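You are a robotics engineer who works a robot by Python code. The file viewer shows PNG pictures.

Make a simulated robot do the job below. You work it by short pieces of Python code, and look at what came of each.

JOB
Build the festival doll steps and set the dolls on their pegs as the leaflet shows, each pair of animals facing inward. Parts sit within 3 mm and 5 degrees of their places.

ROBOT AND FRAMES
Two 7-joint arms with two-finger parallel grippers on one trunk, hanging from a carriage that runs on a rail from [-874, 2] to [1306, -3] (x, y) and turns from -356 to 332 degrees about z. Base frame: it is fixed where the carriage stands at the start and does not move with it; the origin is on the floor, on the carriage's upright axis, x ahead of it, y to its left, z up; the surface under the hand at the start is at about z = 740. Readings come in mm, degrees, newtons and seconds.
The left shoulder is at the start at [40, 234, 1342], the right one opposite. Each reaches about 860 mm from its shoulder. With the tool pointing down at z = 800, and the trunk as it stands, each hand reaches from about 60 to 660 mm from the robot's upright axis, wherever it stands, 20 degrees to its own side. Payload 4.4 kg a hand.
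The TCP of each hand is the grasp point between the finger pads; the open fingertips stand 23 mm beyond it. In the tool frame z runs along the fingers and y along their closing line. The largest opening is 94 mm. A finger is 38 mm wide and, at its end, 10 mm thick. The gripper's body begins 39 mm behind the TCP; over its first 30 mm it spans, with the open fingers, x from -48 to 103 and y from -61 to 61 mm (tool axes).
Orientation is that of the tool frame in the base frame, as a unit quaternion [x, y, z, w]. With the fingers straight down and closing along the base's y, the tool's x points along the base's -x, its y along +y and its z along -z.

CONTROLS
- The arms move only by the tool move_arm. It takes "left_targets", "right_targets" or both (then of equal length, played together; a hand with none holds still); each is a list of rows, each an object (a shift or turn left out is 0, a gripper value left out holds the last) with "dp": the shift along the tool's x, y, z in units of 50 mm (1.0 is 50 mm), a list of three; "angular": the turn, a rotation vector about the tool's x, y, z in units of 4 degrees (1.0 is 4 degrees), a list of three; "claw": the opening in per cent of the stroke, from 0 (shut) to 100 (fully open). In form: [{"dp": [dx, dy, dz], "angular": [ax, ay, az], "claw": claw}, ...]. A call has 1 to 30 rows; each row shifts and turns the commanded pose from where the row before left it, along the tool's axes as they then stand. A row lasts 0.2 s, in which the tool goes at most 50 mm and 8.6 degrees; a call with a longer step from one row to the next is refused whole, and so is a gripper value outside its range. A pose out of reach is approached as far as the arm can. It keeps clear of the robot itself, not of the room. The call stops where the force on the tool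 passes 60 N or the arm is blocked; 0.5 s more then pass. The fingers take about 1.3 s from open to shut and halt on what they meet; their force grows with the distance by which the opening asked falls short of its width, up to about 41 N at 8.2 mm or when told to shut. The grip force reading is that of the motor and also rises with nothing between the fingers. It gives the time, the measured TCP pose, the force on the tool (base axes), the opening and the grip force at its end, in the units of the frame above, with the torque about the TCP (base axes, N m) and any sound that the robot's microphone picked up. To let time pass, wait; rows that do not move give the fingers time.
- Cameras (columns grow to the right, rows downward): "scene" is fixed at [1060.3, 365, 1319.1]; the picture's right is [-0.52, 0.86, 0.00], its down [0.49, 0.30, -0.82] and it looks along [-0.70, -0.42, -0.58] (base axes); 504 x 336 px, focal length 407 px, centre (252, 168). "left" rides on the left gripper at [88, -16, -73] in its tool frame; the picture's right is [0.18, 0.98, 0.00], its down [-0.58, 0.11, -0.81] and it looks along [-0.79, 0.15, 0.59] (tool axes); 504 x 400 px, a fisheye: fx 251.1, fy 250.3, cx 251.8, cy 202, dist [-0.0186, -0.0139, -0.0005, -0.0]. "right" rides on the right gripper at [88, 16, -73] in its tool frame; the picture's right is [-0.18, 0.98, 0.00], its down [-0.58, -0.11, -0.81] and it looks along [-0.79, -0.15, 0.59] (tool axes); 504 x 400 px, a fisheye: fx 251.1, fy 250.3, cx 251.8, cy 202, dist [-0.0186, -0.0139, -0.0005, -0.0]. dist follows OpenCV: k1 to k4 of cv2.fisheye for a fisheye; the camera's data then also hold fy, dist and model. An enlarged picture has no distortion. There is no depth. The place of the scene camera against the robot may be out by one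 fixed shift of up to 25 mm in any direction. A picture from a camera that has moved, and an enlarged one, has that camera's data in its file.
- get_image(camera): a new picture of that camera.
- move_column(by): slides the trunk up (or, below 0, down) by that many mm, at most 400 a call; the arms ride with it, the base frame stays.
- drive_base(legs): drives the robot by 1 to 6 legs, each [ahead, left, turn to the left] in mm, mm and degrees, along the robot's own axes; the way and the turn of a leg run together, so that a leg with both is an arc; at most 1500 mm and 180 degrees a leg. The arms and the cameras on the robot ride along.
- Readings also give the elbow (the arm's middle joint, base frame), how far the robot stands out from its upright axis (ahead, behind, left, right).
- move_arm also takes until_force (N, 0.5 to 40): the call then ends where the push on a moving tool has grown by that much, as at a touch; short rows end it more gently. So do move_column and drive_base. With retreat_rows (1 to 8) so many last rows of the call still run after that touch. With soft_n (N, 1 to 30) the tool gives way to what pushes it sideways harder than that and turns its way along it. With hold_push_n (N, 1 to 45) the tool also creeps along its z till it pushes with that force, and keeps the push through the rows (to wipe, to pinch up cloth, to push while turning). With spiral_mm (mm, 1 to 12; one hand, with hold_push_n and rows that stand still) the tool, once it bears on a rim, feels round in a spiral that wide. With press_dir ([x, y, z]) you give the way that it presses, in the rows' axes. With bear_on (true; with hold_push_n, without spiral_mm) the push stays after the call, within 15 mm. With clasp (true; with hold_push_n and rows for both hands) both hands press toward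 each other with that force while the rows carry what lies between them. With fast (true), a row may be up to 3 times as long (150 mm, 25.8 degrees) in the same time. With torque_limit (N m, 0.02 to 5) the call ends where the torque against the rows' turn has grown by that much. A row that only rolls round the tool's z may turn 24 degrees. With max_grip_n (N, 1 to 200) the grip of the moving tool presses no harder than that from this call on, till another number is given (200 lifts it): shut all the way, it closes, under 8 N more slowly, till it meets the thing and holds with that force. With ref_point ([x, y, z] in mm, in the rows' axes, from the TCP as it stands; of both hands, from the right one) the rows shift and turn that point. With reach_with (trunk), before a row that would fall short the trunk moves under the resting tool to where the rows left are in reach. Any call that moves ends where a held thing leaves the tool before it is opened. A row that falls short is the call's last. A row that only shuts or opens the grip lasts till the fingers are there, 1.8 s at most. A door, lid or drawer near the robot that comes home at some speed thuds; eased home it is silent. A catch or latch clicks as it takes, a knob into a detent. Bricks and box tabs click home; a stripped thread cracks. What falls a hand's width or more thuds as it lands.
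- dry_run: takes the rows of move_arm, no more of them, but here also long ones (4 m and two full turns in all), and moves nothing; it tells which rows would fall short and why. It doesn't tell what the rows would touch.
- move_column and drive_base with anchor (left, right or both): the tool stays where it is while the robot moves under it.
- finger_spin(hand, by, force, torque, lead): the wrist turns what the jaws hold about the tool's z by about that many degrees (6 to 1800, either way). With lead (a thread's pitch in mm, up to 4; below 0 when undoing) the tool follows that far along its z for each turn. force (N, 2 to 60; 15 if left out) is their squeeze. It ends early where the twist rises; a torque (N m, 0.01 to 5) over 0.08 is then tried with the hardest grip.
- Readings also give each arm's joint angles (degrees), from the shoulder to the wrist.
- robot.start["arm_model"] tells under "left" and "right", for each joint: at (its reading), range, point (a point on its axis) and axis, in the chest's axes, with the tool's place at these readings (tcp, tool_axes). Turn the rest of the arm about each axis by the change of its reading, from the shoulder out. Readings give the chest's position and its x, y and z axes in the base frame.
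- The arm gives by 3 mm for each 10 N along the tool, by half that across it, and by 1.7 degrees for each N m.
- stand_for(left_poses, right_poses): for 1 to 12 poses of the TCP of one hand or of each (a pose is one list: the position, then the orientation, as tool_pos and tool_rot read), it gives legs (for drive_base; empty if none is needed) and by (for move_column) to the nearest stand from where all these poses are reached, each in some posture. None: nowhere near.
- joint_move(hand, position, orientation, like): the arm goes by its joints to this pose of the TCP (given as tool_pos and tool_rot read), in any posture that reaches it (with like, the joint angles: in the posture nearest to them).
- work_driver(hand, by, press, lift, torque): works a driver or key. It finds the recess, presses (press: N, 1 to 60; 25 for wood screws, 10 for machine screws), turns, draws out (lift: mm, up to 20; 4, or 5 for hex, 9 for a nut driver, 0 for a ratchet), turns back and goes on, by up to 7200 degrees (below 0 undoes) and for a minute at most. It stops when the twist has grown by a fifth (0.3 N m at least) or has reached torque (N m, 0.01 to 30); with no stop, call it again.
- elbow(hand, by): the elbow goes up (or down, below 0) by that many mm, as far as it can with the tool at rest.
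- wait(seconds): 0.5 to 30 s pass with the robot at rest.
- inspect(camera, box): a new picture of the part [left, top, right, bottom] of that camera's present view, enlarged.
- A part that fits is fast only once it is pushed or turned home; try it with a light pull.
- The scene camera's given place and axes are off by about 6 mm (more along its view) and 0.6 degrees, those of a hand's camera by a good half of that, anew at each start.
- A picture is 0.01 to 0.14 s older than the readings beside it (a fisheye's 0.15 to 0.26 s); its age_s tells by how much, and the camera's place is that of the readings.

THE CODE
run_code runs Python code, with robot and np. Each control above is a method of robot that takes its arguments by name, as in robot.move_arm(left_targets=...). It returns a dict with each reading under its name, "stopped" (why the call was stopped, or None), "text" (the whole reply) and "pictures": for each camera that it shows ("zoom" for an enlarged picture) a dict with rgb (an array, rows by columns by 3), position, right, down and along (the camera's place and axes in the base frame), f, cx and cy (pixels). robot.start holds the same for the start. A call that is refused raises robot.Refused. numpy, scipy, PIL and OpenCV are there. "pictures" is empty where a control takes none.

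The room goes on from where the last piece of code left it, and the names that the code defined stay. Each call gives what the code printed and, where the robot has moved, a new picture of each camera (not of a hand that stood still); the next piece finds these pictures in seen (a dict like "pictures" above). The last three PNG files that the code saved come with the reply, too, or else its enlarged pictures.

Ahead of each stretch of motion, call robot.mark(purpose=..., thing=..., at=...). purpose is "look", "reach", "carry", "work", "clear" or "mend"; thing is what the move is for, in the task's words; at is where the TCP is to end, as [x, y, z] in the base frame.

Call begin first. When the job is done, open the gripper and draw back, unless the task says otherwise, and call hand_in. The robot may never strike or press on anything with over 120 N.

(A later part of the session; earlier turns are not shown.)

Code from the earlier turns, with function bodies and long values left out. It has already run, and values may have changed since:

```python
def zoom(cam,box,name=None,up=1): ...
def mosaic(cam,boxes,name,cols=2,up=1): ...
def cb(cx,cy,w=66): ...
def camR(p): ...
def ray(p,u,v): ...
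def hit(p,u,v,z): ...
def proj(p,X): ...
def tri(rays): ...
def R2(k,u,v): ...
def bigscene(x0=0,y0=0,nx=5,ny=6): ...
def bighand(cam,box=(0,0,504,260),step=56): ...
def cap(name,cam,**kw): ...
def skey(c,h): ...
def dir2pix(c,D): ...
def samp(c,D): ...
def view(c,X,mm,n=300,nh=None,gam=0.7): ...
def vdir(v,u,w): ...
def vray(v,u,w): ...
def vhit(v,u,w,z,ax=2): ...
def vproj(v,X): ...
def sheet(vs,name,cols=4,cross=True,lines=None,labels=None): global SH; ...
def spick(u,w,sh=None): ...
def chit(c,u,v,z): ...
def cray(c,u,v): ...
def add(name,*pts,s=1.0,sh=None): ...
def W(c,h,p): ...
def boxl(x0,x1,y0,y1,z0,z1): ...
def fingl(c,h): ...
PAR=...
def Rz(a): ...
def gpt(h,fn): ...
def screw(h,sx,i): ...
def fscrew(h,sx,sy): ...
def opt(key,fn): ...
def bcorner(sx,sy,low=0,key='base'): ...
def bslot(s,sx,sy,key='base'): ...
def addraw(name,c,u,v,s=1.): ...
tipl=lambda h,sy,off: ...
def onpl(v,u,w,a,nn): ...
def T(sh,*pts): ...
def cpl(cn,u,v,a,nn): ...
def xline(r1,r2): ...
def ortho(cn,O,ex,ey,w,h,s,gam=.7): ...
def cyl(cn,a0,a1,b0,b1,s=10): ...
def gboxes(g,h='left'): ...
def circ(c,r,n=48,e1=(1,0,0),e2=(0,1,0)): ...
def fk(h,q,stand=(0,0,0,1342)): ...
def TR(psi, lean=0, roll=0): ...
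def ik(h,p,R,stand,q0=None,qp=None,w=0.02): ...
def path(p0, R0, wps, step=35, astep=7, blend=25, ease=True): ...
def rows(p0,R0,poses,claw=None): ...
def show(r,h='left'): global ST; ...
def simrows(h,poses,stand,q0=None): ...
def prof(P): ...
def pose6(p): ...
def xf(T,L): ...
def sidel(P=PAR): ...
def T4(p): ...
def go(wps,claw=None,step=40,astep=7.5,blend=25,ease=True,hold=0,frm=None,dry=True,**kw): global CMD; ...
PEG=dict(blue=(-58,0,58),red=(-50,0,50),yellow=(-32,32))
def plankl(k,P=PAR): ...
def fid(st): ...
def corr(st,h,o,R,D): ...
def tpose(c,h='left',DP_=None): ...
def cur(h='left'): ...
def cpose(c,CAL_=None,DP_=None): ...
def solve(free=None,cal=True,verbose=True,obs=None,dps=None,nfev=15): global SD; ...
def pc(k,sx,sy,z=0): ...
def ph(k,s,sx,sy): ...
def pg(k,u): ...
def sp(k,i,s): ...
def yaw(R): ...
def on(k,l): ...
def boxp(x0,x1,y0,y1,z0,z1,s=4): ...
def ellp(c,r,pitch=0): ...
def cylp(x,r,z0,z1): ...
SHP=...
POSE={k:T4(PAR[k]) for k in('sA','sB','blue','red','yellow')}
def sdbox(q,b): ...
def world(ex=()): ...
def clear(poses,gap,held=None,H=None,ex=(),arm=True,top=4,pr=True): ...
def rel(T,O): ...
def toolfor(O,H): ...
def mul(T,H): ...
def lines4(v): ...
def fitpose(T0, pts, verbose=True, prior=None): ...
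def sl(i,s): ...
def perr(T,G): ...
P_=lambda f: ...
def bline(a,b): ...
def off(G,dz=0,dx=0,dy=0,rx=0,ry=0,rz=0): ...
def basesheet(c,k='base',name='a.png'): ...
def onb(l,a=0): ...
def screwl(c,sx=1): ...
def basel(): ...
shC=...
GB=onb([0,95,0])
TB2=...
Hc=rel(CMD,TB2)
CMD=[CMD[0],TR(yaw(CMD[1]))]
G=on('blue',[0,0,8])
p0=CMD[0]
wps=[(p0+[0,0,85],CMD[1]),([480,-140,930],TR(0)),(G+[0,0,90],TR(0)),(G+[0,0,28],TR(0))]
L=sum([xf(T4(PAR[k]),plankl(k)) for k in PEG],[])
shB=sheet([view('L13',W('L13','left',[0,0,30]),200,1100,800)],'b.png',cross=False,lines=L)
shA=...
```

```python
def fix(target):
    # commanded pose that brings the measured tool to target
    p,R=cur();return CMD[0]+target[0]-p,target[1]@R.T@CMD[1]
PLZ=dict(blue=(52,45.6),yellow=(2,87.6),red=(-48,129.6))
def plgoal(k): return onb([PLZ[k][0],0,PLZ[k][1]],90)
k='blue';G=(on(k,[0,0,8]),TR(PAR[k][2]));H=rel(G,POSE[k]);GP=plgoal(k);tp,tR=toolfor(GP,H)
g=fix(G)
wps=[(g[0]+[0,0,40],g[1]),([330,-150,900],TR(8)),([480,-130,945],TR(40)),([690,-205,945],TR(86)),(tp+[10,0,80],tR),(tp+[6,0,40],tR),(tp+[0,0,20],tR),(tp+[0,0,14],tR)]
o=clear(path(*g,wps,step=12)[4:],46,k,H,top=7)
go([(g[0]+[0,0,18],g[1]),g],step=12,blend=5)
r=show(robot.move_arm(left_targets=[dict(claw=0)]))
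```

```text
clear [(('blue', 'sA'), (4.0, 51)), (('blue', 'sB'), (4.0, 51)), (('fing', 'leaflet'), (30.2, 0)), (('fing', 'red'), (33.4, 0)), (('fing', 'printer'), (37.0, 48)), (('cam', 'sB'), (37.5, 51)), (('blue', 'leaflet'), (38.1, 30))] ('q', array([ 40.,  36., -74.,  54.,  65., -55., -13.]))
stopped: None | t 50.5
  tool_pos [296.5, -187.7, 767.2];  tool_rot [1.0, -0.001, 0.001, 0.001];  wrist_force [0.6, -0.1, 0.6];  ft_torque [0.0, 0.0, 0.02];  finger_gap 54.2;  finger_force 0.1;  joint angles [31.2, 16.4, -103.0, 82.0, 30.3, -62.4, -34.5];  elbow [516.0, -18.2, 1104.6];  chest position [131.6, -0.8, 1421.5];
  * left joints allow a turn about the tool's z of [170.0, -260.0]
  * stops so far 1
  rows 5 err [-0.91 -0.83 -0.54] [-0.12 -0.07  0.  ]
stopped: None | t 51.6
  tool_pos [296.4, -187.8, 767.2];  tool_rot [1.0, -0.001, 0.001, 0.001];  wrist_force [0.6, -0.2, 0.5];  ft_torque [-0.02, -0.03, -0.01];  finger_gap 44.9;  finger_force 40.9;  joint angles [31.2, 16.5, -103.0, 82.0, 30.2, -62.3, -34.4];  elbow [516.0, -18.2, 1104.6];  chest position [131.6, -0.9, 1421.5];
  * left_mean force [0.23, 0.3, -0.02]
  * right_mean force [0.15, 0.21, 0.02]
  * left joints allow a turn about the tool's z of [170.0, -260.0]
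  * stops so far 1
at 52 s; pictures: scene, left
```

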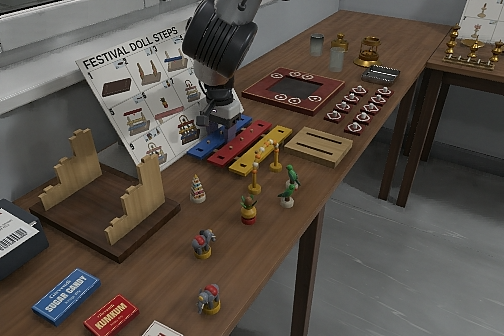

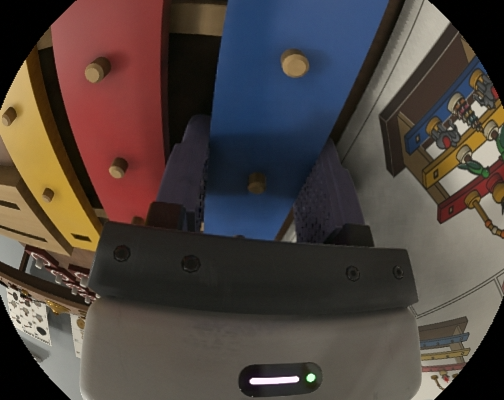

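```python
robot.mark(purpose='carry',thing='blue step onto the lowest tabs',at=tp.round().tolist())
wps[-1]=(tp+[0,0,16],tR);wps[-2]=(tp+[0,0,23],tR)
go(wps,step=35,astep=7)
cap('S14','scene',x0=0,y0=90,nx=2,ny=3);cap('L14','left',box=(112,0,448,224))
shA=sheet([view('S14',[717,-215,840],240,1300,1200,gam=.6)],'a.png',cross=False,lines=xf(mul(cur(),H),plankl(k))+screwl('S14'))
shB=sheet([view('L14',W('L14','left',[15,0,10]),200,1200,900,gam=.6)],'b.png',cross=False,lines=xf(mul(cur(),H),plankl(k))+basel()+xf(POSE['sA'],sidel()[1:]))
```

```text
stopped: None | t 56.5
  tool_pos [717.5, -224.9, 827.6];  tool_rot [0.704, 0.71, -0.002, 0.003];  wrist_force [-0.5, 0.0, -0.2];  ft_torque [0.02, 0.0, 0.04];  finger_gap 44.9;  finger_force 40.1;  joint angles [39.4, 36.4, -71.9, 55.0, 63.5, -56.1, -12.6];  elbow [630.5, 27.8, 1180.0];  chest position [131.6, -0.9, 1421.6];
  * left joints allow a turn about the tool's z of [160.0, -240.0]
  * stops so far 1
  rows 22 err [-0.75 -0.18 -1.14] [-0.35 -0.   -0.04]
at 56 s; pictures: scene, left, a.png, b.png
```

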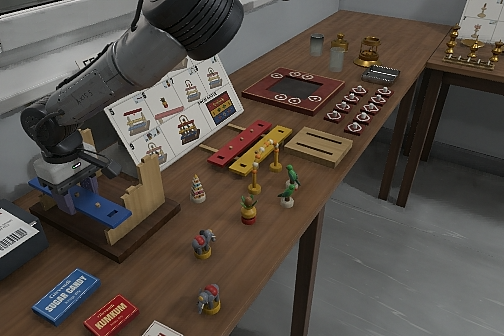

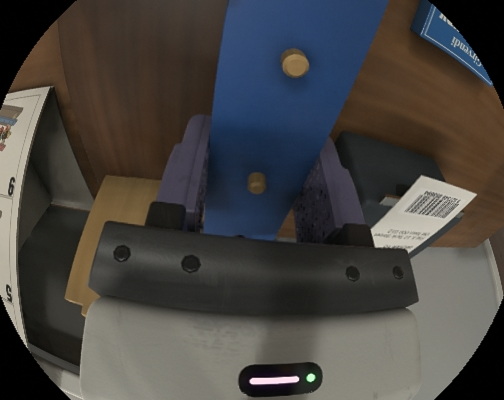

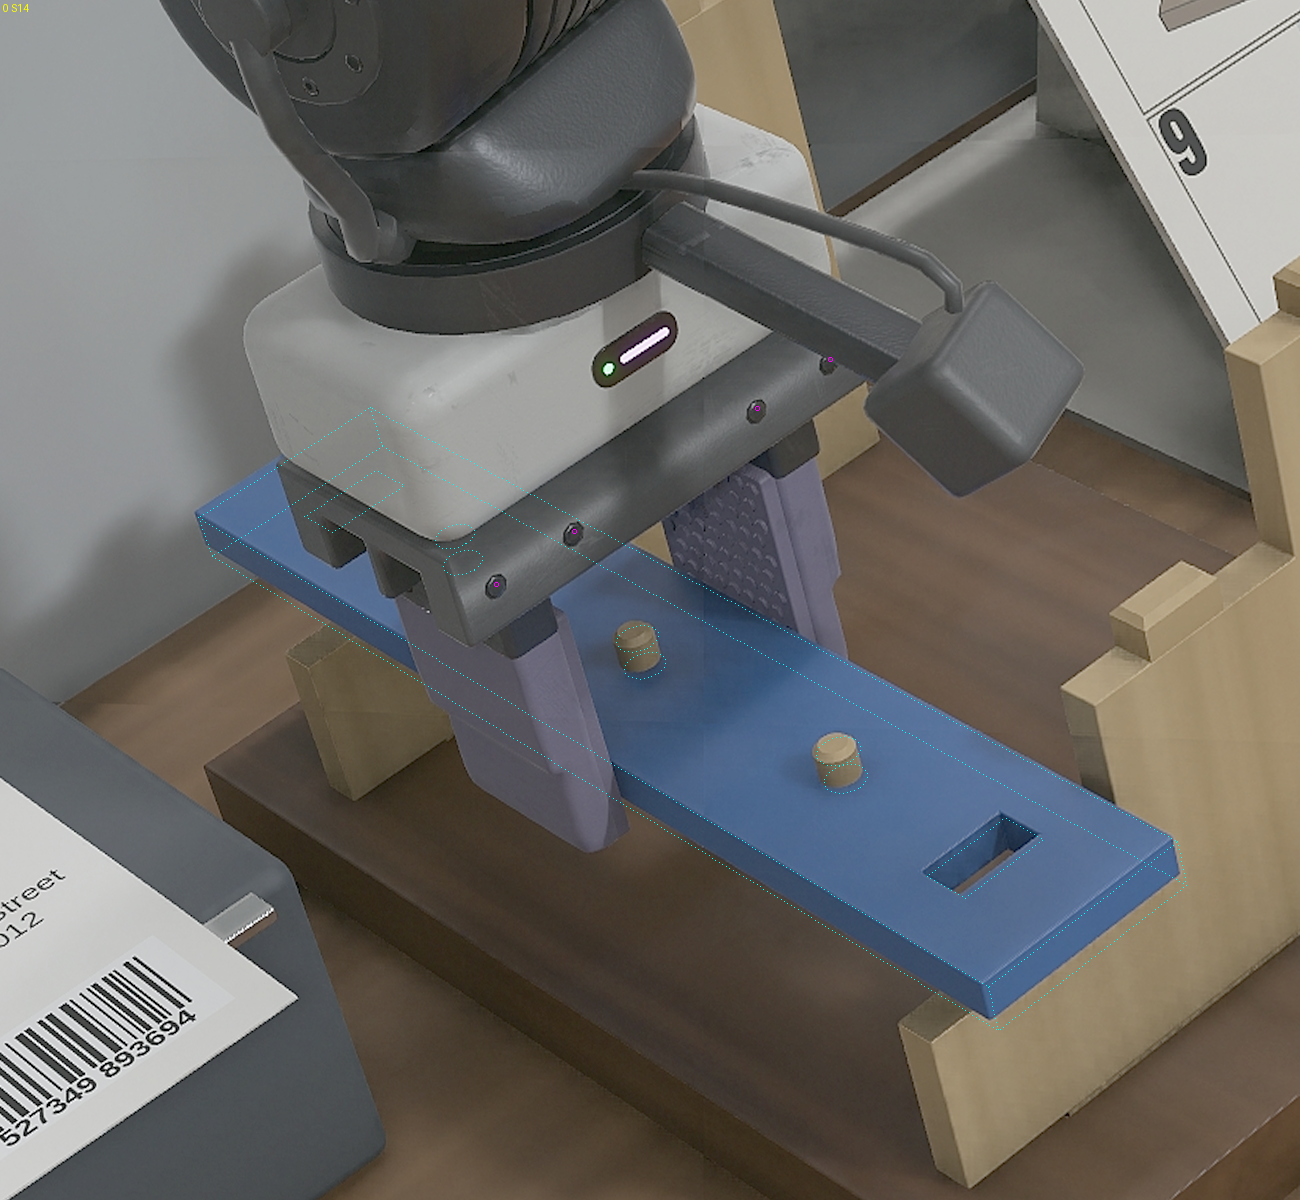

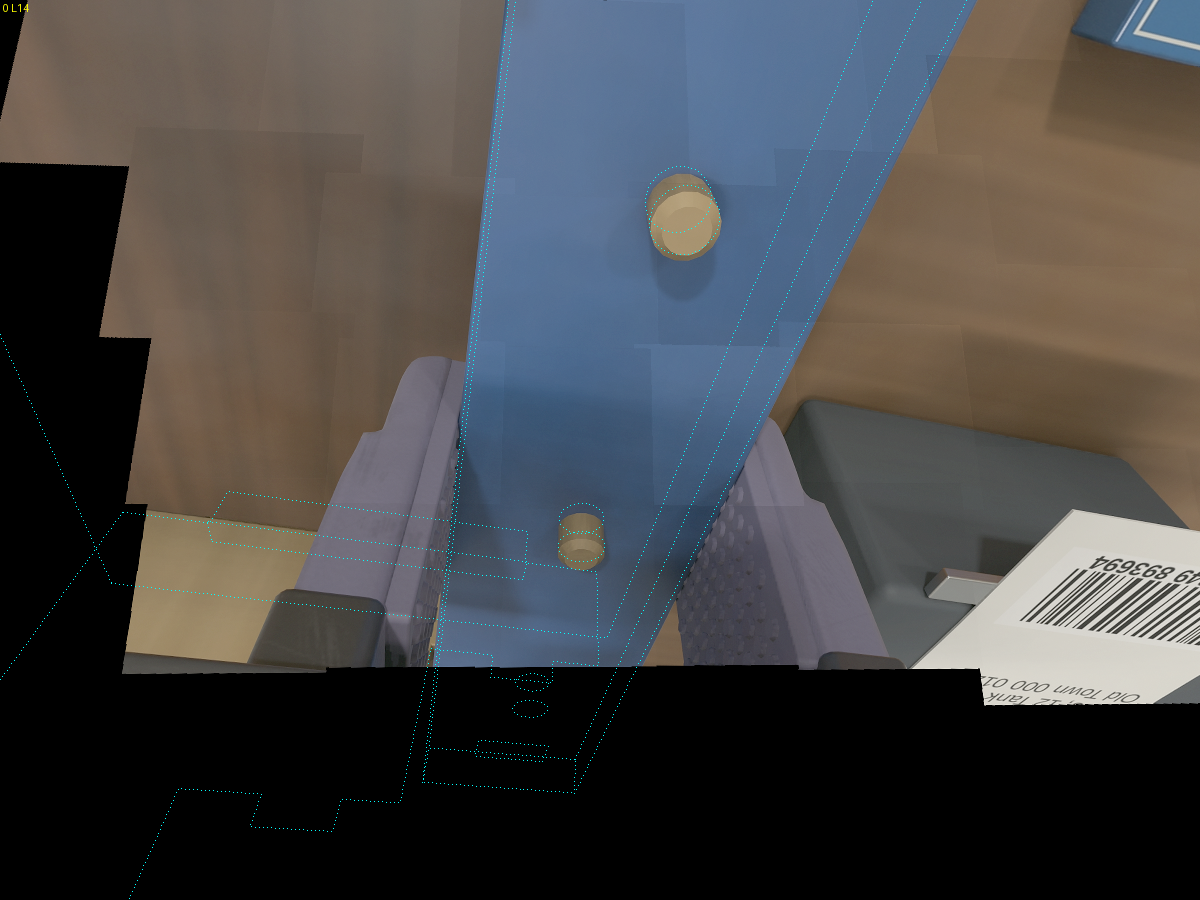

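```python
for i,pt in zip((2,1,-1,-2),((496,586),(573,534),(756,411),(828,363))): add(screw('left',1,i),pt,sh=shA)
add('lab',(1073,509),sh=shB,s=2)
add(bline(bslot(-1,-1,.9,'b1'),bslot(-1,1,.9,'b1')),(260,523),sh=shB,s=4)
solve(verbose=False);BASE=T4(PAR['b1'])
PLZ=dict(blue=(52,44.6),yellow=(2,86.6),red=(-48,128.6));GP=plgoal(k)
def plpts():
    a,b,c,d,e=PAR['pl'];return dict(ff=[-a,-b,0],nf=[a,-b,0],nb=[a,b,0],fb=[-a,b,0],h1=[c-d,-e,0],h2=[c+d,-e,0],h3=[c+d,e,0],h4=[c-d,e,0])
Q=plpts();pz=PAR['pegh'][0]
TP=fitpose(mul(cur(),H),[(Q['ff'],shA,(194,513)),(Q['nf'],shA,(983,985)),(Q['nb'],shA,(1173,838)),(Q['h1'],shA,(922,872)),(Q['h2'],shA,(959,894)),(Q['h3'],shA,(1041,834)),(Q['h4'],shA,(1002,813)),([0,0,pz],shA,(634,632)),([58,0,pz],shA,(835,744)),([58,0,pz],shB,(686,230)),([0,0,pz],shB,(581,558))],prior=np.array([5,5,5,3,1,3]))
print(perr(TP,GP),rel(cur(),TP)[0],perr(cur(),CMD))
s13=dict(vs=[view('S13',[665,-200,820],300,1400,1100,gam=.6)],cols=1)
shC=sheet([view('S13',onb([f,s*95,h+8.3])[0],30,300,gam=.6) for s in(-1,1) for f,h in((52,35.6),(2,77.6),(-48,119.6))],'a.png',cols=3,lines=sum([xf(onb([f,s*95,h]),boxl(-9,9,-4.4,4.4,0,6.8)[:2]) for s in(-1,1) for f,h in((52,35.6),(2,77.6),(-48,119.6))],[]))
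```

```text
n 226 rms 0.93 bad []
fit [-0.18  0.11  1.37  0.13  0.47 -0.04] +- [0.11 0.19 0.17 0.05 0.23 0.04] res [1.8 2.2 1.7 1.3 2.9 3.  2.1 2.1 2.5 2.3 3.1]
[-0.05 -0.12 17.7  -0.43  0.35 -0.09] [ 0.1  -0.17  6.62] [ 0.04 -0.18 -0.65 -0.56 -0.12 -0.1 ]
at 56 s; pictures: a.png
```

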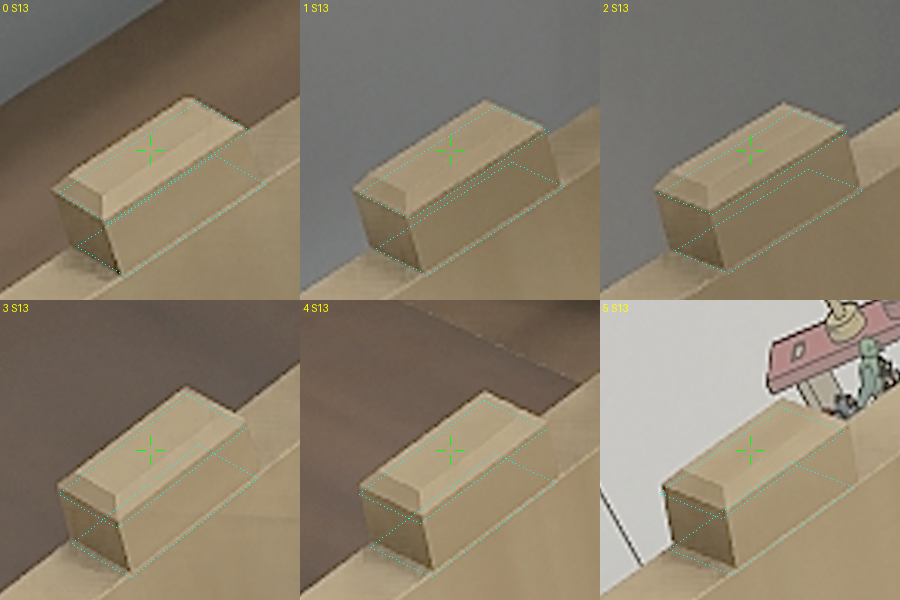

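```python
def seat(T,G,mid,over=4,f=6,step=3,rots=(1,1,1)):
    e=perr(T,G);G2=off(G,0,0,0,*(e[3:]*(1-np.array(rots))))
    Hc=rel(CMD,T);wps=[toolfor(off(G2,mid),Hc),toolfor(off(G2,-over),Hc)];z0=cur()[0][2]
    r=go(wps,step=step,astep=1,blend=1,ease=False,hold=2,until_force=f)
    dz=e[2]+cur()[0][2]-z0
    if r['stopped']: CMD[:]=toolfor(off(G2,dz),Hc)
    print('height over seat by readings',round(dz,1));return r
seat(TP,GP,12,rots=(.8,0,0))
cap('S15','scene',x0=0,y0=140,nx=2,ny=2)
def plankl(k,P=PAR):
    a,b,c,d,e=P['pl'];return boxl(-a,a,-b,b,0,-9)+[boxl(s*c-d,s*c+d,-e,e,0,0)[0] for s in(-1,1)]+[circ([u,0,z],4) for u in PEG[k] for z in(0,6)]
shA=sheet([view('S15',[717,-215,800],230,1200,900,gam=.6)],'a.png',cross=False,lines=xf(GP,plankl(k)[:1]))
```

```text
stopped: stopped in row 6 (left hand): the force on the tool changed by as much as was asked; the commanded pose now lies on the row's line, as far along as the tool got | t 58.2
  tool_pos [715.7, -226.1, 818.0];  tool_rot [0.705, 0.709, -0.005, 0.001];  wrist_force [-0.9, 0.0, -0.3];  ft_torque [-0.02, 0.0, 0.01];  finger_gap 44.9;  finger_force 40.7;  joint angles [39.1, 34.8, -71.5, 51.8, 64.2, -55.0, -14.8];  elbow [623.6, 21.0, 1177.3];  chest position [131.6, -1.1, 1421.5];
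  * left joints allow a turn about the tool's z of [160.0, -240.0]
  * stops so far 1
  * stopped in row 6 (left hand) the force on the tool changed by as much as was asked; the commanded pose now lies on the row's line, as far along as the tool got
  rows 10 err [-2.33 -1.28 11.32] [-0.83  0.37 -0.2 ]
height over seat by readings 8.0
at 59 s; pictures: scene, left, a.png
```

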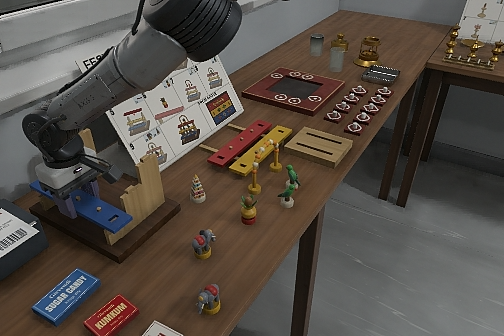

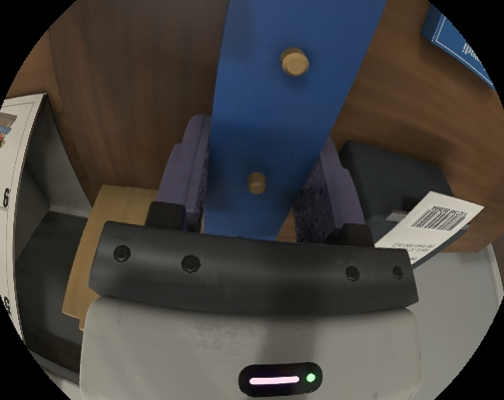

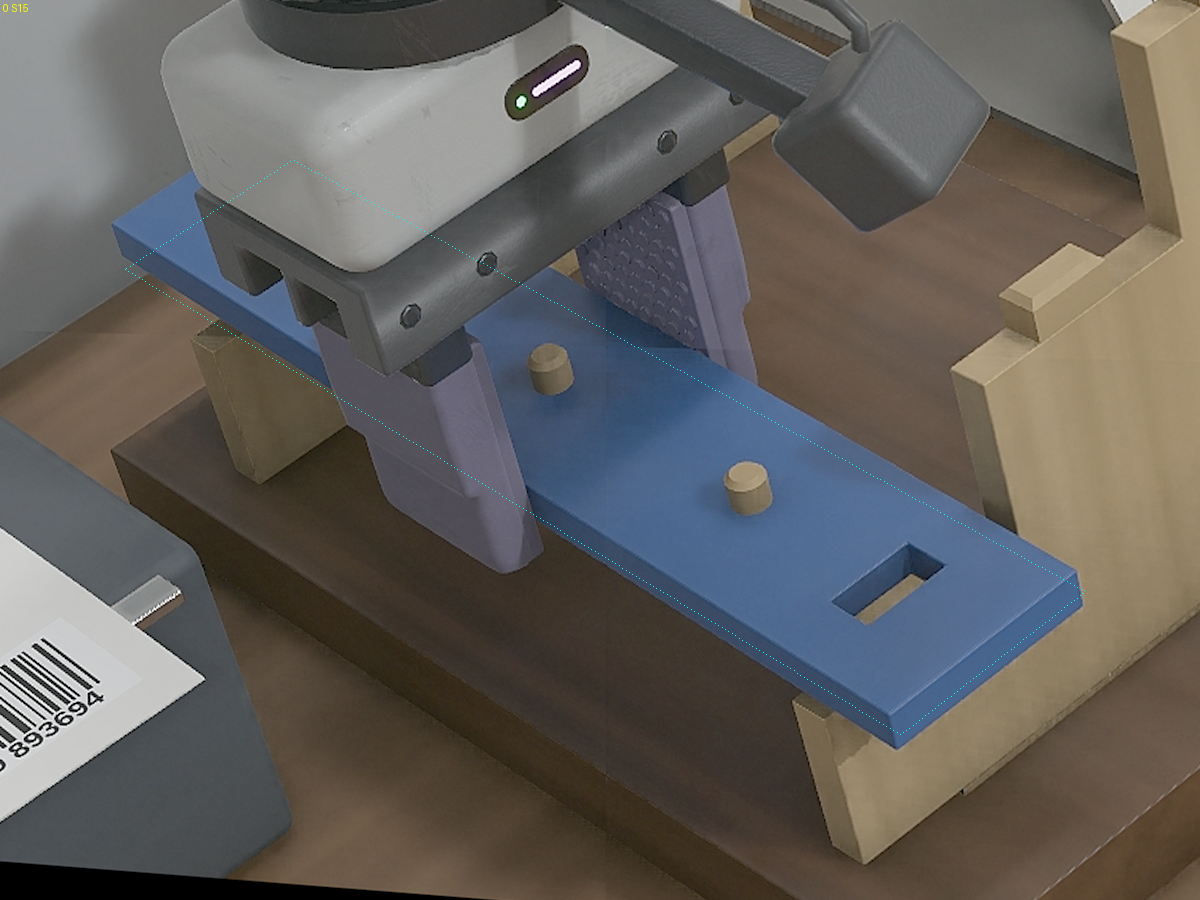

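```python
cap('L15','left',box=(56,28,504,252))
shB=sheet([view('L15',W('L15','left',[15,0,10]),260,1500,900,gam=.6)],'b.png',cross=False,lines=basel()+xf(POSE['sA'],sidel()[1:])+[[PAR['lab']]])
```

```text
at 59 s; pictures: b.png
```

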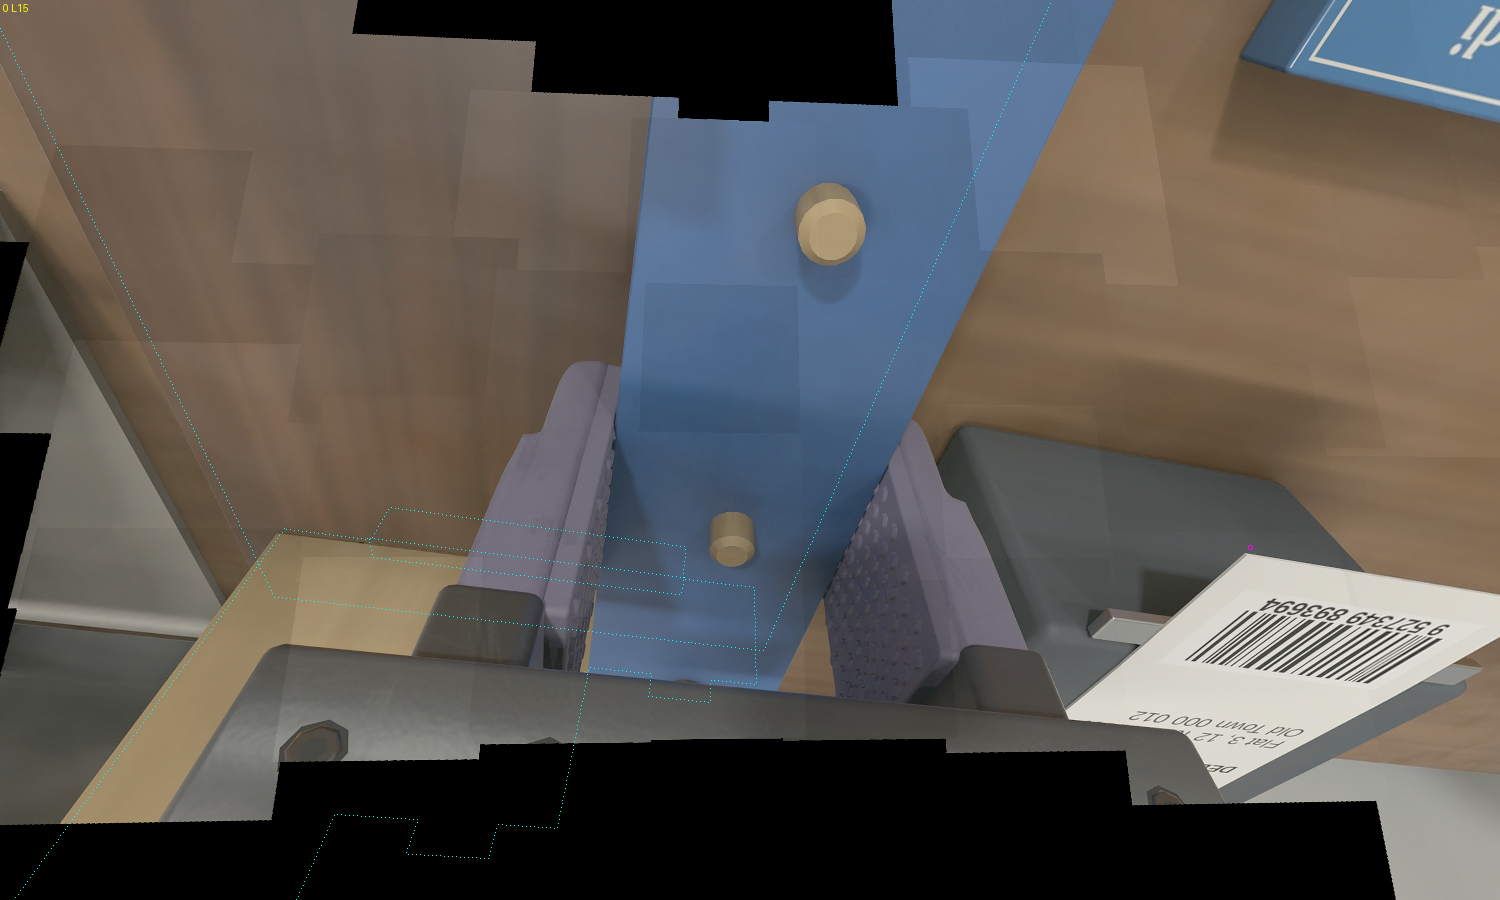

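```python
for i,pt in zip((2,1,-1),((410,316),(486,264),(667,141))): add(screw('left',1,i),pt,sh=shA)
add('lab',(1246,553),sh=shB,s=2)
sAc=opt('b1',lambda p,P:[-75,-95+4.4,0]);add(sAc,(278,533),sh=shB,s=3)
solve(verbose=False);BASE=T4(PAR['b1']);GP=plgoal(k)
TP2=fitpose(off(GP,8),[(Q['ff'],shA,(112,221)),(Q['nf'],shA,(891,713)),(Q['nb'],shA,(1077,570)),(Q['h1'],shA,(831,601)),(Q['h2'],shA,(868,623)),(Q['h3'],shA,(947,566)),(Q['h4'],shA,(909,543)),([0,0,pz],shA,(547,353)),([58,0,pz],shA,(746,472)),([58,0,pz],shB,(833,236)),([0,0,pz],shB,(732,555))],prior=np.array([5,5,5,3,1,3]))
e=perr(TP2,GP);print(e,rel(cur(),TP2)[0],perr(cur(),CMD))
for s in(-1,1): print(TP2[0]+TP2[1]@[s*95,0,-9]-(GP[0]+GP[1]@[s*95,0,-9]))
```

```text
n 231 rms 0.93 bad []
fit [-0.87 -1.27 -0.19 -1.65  0.04 -0.4 ] +- [0.11 0.2  0.17 0.05 0.23 0.04] res [0.6 0.4 1.  1.7 1.6 2.  1.1 1.1 1.2 0.5 0.3]
[-0.87 -1.27  7.81 -1.65  0.04 -0.4 ] [-0.25 -0.04  5.77] [-0.91 -0.95 -1.52 -0.72  0.42 -0.22]
[-1.55 -1.49 10.55]
[-0.21 -1.56  5.08]
at 59 s; pictures: none, as the robot has not moved
```

```python
seat(TP2,off(GP,0,.1,.1),7.8,over=4,f=7,step=2,rots=(.75,0,1))
cap('S16','scene',x0=0,y0=140,nx=2,ny=2)
shA=sheet([view('S16',[717,-215,800],230,1200,900,gam=.6)],'a.png',cross=False,lines=xf(GP,plankl(k)[:1])+basel()[:1])
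```

```text
stopped: stopped in row 7 (left hand): the force on the tool changed by as much as was asked; the commanded pose now lies on the row's line, as far along as the tool got | t 60.5
  tool_pos [717.5, -224.6, 811.3];  tool_rot [0.702, 0.712, 0.007, -0.007];  wrist_force [-0.4, -0.2, 0.1];  ft_torque [-0.07, -0.04, 0.0];  finger_gap 44.9;  finger_force 41.1;  joint angles [39.3, 33.1, -71.6, 48.5, 63.9, -55.6, -15.3];  elbow [615.5, 10.9, 1173.5];  chest position [131.6, -0.9, 1421.5];
  * left joints allow a turn about the tool's z of [160.0, -200.0]
  * stops so far 1
  * stopped in row 7 (left hand) the force on the tool changed by as much as was asked; the commanded pose now lies on the row's line, as far along as the tool got
  rows 9 err [-1.32 -0.92  4.29] [-0.42  0.06 -0.11]
height over seat by readings 1.8
at 60 s; pictures: scene, left, a.png
```

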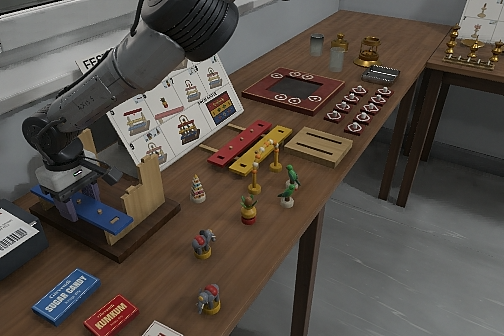

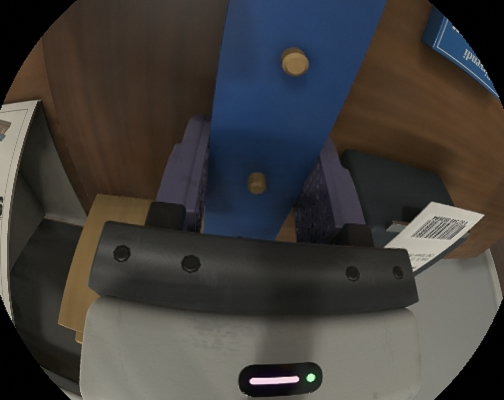

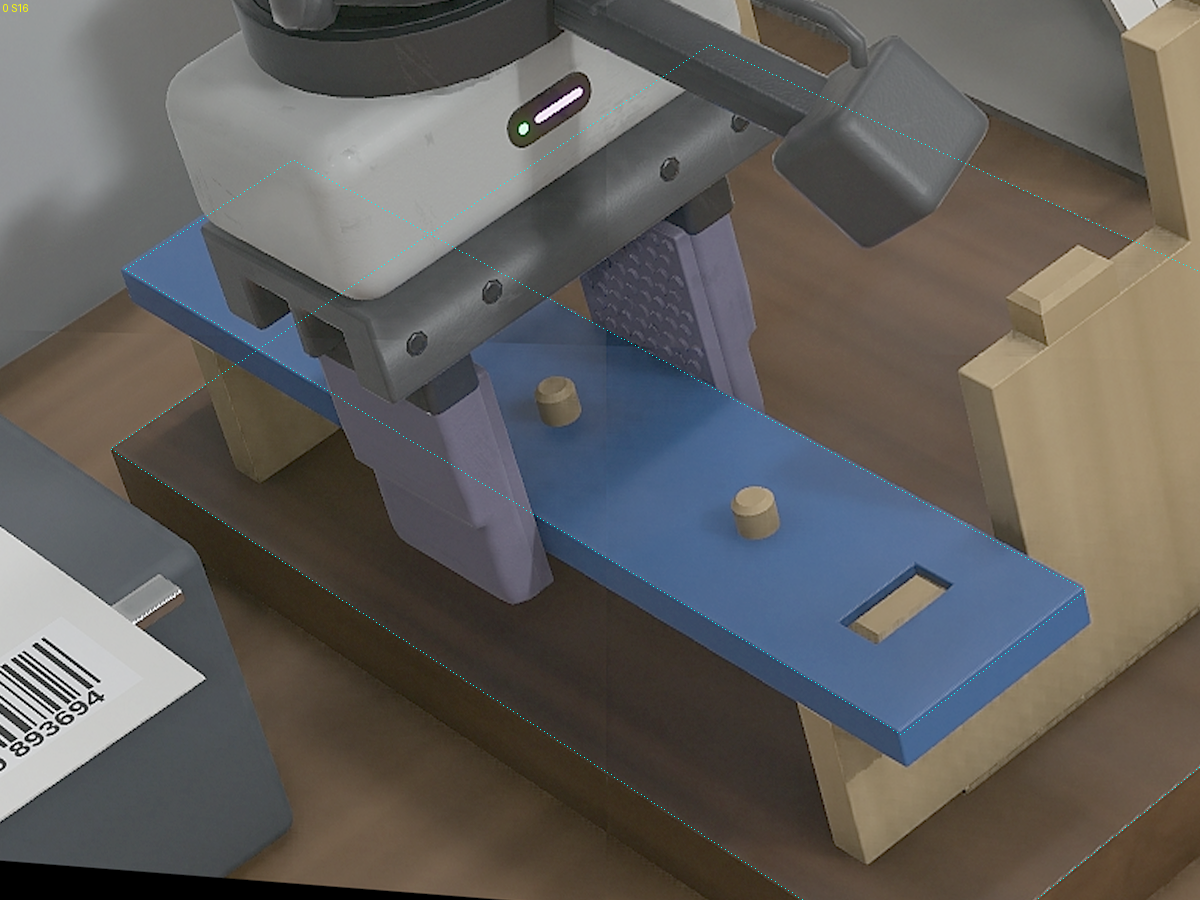

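```python
POSE['blue']=GP;SHP['plank']=boxp(-120,120,-22.7,22.7,-9,0)
def reach_plank(k,prev):
    G=on(k,[0,0,8]);p0=CMD[0]
    wps=[(np.r_[p0[:2],945],CMD[1]),([520,-140,945],TR(45)),(G+[10,-12,140],TR(0)),(G+[0,0,70],TR(0)),(G+[0,0,28],TR(0))]
    o=clear(path(*CMD,wps,step=15,blend=35)[2:],54,top=5);assert o[0][1][0]>4
    robot.mark(purpose='clear',thing=prev+' step',at=np.round(wps[0][0]).tolist())
    r=robot.move_arm(left_targets=[dict(claw=58)])
    robot.mark(purpose='reach',thing=k+' step',at=G.round().tolist())
    go(wps,step=42,blend=35)
k='yellow';reach_plank(k,'blue')
cap('L17','left',box=(168,28,392,224));cap('S17','scene',x0=20,y0=112,nx=2,ny=3)
shB=sheet([view('L17',W('L17','left',[0,0,30]),160,800,800)],'b.png',cross=False,lines=xf(T4(PAR[k]),plankl(k)))
shA=sheet([view('S17',[665,-200,820],300,1400,1100,gam=.6)],'a.png',cross=False,lines=basel()[:1]+xf(GP,plankl('blue')[:1])+xf(GB,sidel()[1:])+xf(onb([0,-95,0]),sidel()[1:]))
```

```text
clear [(('fing', 'red'), (13.8, 44)), (('fing', 'yellow'), (13.8, 44)), (('fing', 'blue'), (16.3, 0)), (('fing', 'rack'), (21.5, 44)), (('rail', 'arch'), (22.4, 44))] ('q', array([  23.,   30., -105.,  102.,   16.,  -68.,  -26.]))
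stopped: None | t 65.5
  tool_pos [293.0, -59.4, 793.9];  tool_rot [1.0, 0.001, 0.0, -0.002];  wrist_force [-0.2, 0.0, 1.0];  ft_torque [0.0, -0.02, -0.03];  finger_gap 55.2;  finger_force 0.0;  joint angles [23.4, 29.5, -105.4, 101.4, 16.6, -68.2, -25.6];  elbow [549.8, 74.6, 1104.0];  chest position [130.8, 0.5, 1422.0];
  * left joints allow a turn about the tool's z of [180.0, -270.0]
  * stops so far 1
  rows 20 err [-2.56 -1.1  -1.53] [0.26 0.06 0.21]
at 65 s; pictures: scene, left, b.png, a.png
```

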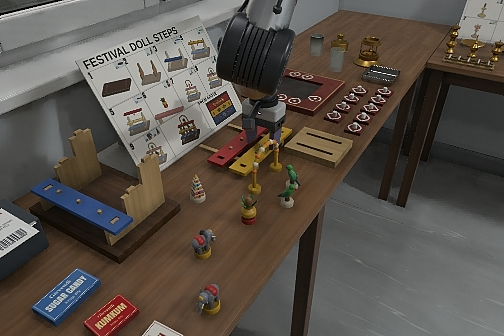

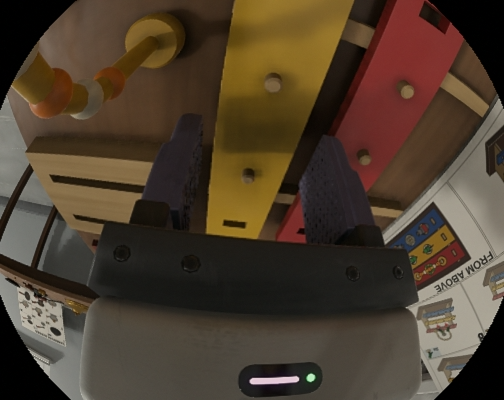

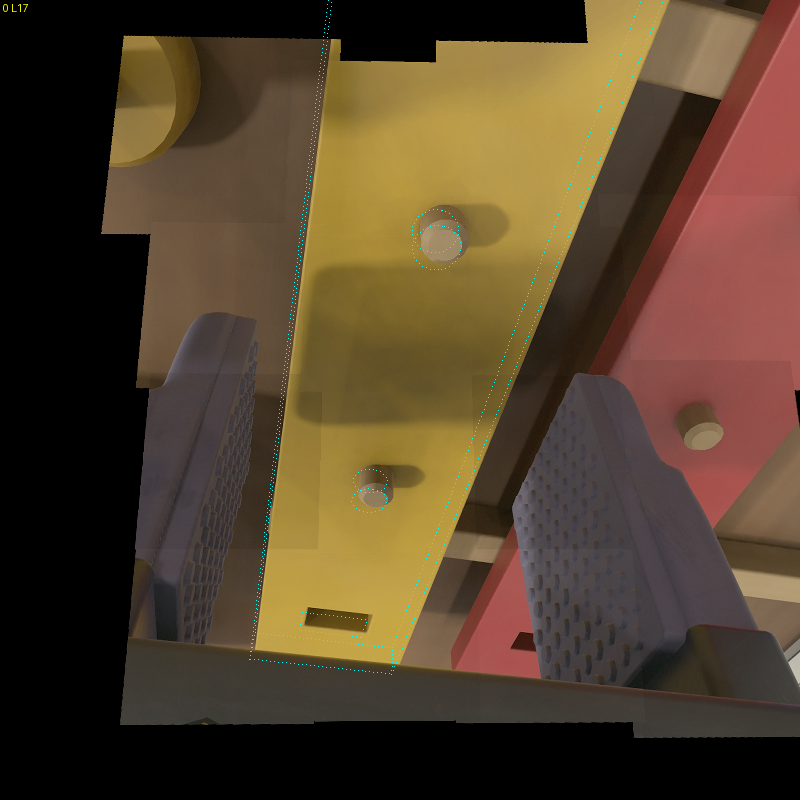

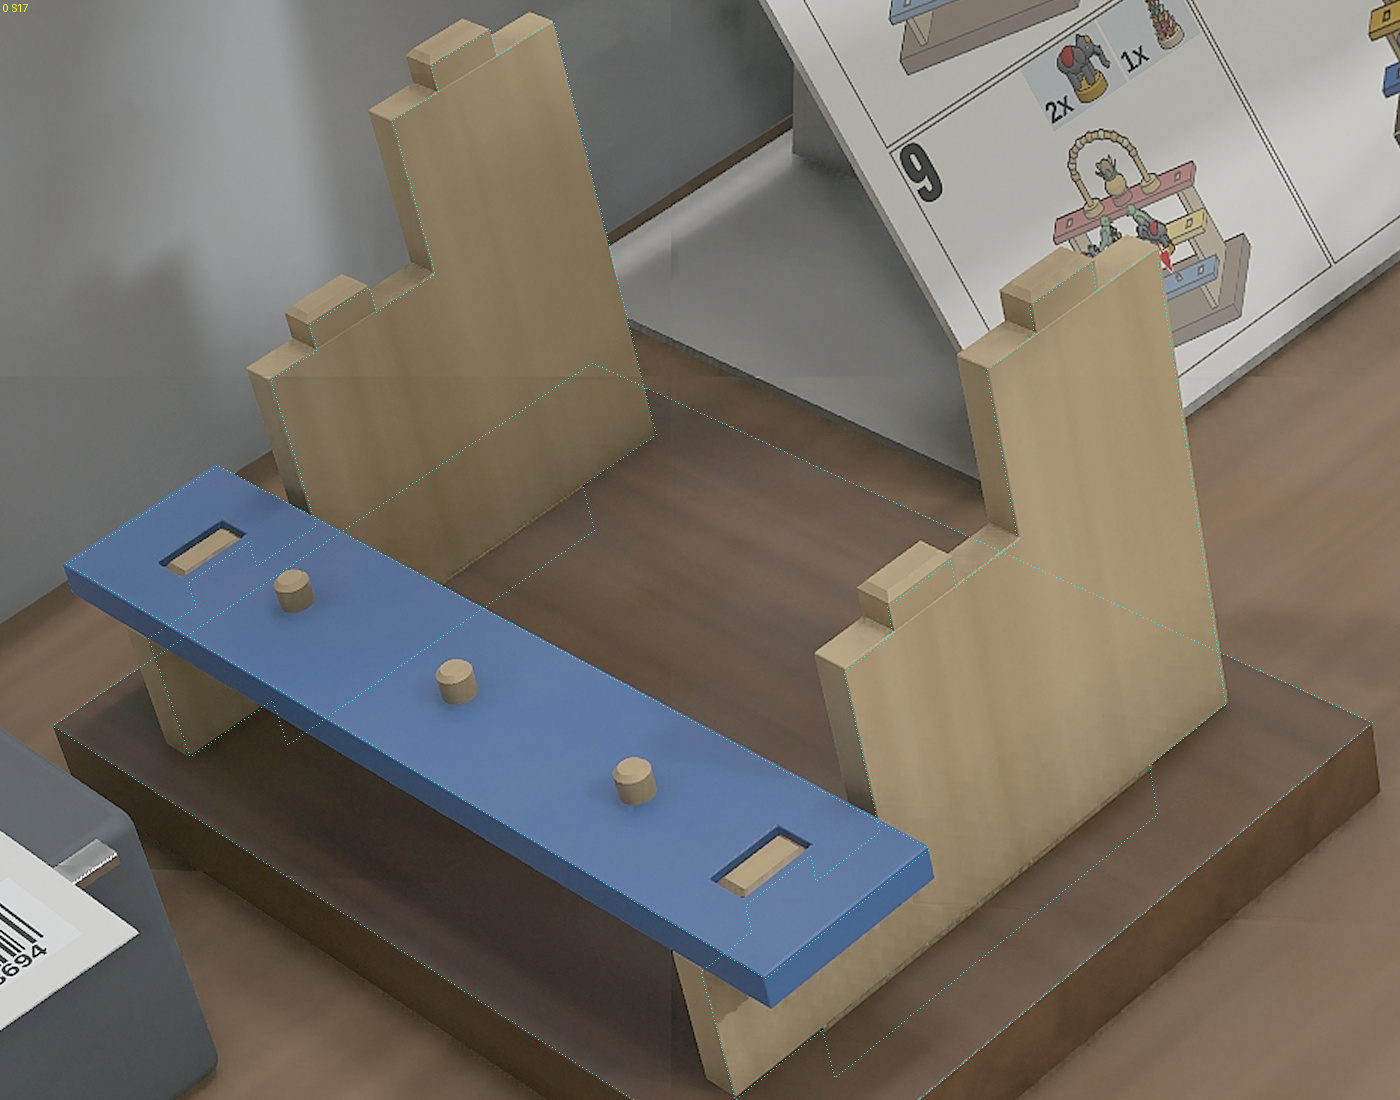

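```python
for f,pt in[(pg('yellow',32),(443,245)),(pg('yellow',-32),(375,498)),(pg('red',0),(706,436)),(ph('yellow',-1,1,1),(307,607)),(ph('yellow',-1,1,-1),(373,614)),(ph('yellow',-1,-1,1),(304,626)),(ph('yellow',-1,-1,-1),(367,633))]: add(f,pt,sh=shB,s=2.5)
solve(verbose=False);BASE=T4(PAR['b1']);print(perr(cur(),CMD))
def take_plank(k,n):
    global H,GP,shA,shB
    POSE[k]=T4(PAR[k]);G=(on(k,[0,0,8]),TR(PAR[k][2]));H=rel(G,POSE[k]);H[0][2]=7;GP=plgoal(k);tp,tR=toolfor(GP,H)
    g=fix(G)
    wps=[(g[0]+[0,0,40],g[1]),([320,-110,920],TR(5)),([480,-130,955],TR(40)),([tp[0]-10,-205,955],TR(86)),(np.r_[tp[:2]+[6,0],max(tp[2]+45,930)],tR),(tp+[3,0,30],tR),(tp+[0,0,19],tR),(tp+[0,0,13.5],tR)]
    if k=='red': wps=wps[:4]+[(tp+[0,0,40],tR)]+wps[-1:]
    o=clear(path(*g,wps,step=12)[4:],46,k,H,top=7);assert o[0][1][0]>2.5 and o[2][1][0]>12
    go([(g[0]+[0,0,18],g[1]),g],step=12,blend=5)
    r=show(robot.move_arm(left_targets=[dict(claw=0)]));assert 43<r['left_finger_gap']<47
    robot.mark(purpose='carry',thing=k+' step onto its tabs',at=tp.round().tolist())
    go(wps,step=35,astep=7)
    cap('S%d'%n,'scene',x0=10,y0=60 if k=='yellow' else 30,nx=3,ny=3);cap('L%d'%n,'left',box=(0,28,504,252))
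    shA=sheet([view('S%d'%n,GP[0]+[0,10,30],240,1300,1000,gam=.6)],'a.png',cross=False,lines=screwl('S%d'%n))
    shB=sheet([view('L%d'%n,W('L%d'%n,'left',[15,0,10]),300,1600,900,gam=.6)],'b.png',cross=False,lines=basel()[:1]+[[PAR['lab']],[PAR['leafc']],[P_(sAc)]])
take_plank('yellow',18)
```

```text
n 238 rms 0.94 bad []
[-3.27 -0.02 -0.37  0.21  0.1   0.08]
clear [(('yellow', 'sA'), (4.1, 48)), (('yellow', 'sB'), (4.3, 48)), (('rail', 'arch'), (30.4, 0)), (('fing', 'arch'), (30.7, 0)), (('fing', 'red'), (33.5, 0)), (('cam', 'arch'), (33.5, 0)), (('cam', 'sB'), (35.2, 48))] ('q', array([ 38.,  42., -71.,  73.,  57., -63.,   1.]))
stopped: None | t 67.0
  tool_pos [297.2, -59.7, 765.8];  tool_rot [1.0, -0.003, 0.001, 0.003];  wrist_force [0.4, -0.3, -0.2];  ft_torque [0.02, 0.0, 0.01];  finger_gap 55.2;  finger_force 0.0;  joint angles [22.4, 28.0, -105.5, 95.2, 15.8, -63.8, -26.6];  elbow [543.9, 70.5, 1098.4];  chest position [130.8, 0.5, 1421.9];
  * left joints allow a turn about the tool's z of [180.0, -270.0]
  * stops so far 1
  rows 5 err [-1.71 -1.13 -1.77] [-0.11  0.07 -0.08]
stopped: None | t 68.2
  tool_pos [297.7, -59.3, 765.9];  tool_rot [1.0, -0.003, 0.002, 0.003];  wrist_force [-0.5, -0.5, 0.2];  ft_torque [-0.02, 0.05, 0.01];  finger_gap 45.0;  finger_force 41.2;  joint angles [22.3, 28.1, -105.5, 95.3, 15.8, -63.7, -26.6];  elbow [543.9, 70.5, 1098.4];  chest position [130.8, 0.5, 1421.9];
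  * left_mean force [0.1, 0.03, 0.21]
  * right_mean force [0.06, 0.06, 0.14]
  * left joints allow a turn about the tool's z of [180.0, -270.0]
  * stops so far 1
stopped: None | t 73.0
  tool_pos [666.3, -225.0, 864.3];  tool_rot [0.704, 0.71, 0.0, 0.002];  wrist_force [0.7, 1.0, 0.3];  ft_torque [0.01, 0.0, 0.02];  finger_gap 45.0;  finger_force 41.1;  joint angles [36.8, 41.2, -69.8, 73.7, 56.1, -63.4, 0.7];  elbow [640.0, 62.9, 1187.4];  chest position [131.8, -0.3, 1422.8];
  * left joints allow a turn about the tool's z of [180.0, -230.0]
  * stops so far 1
  rows 22 err [-1.41  0.44 -1.74] [-0.14 -0.08 -0.02]
at 73 s; pictures: scene, left, a.png, b.png
```

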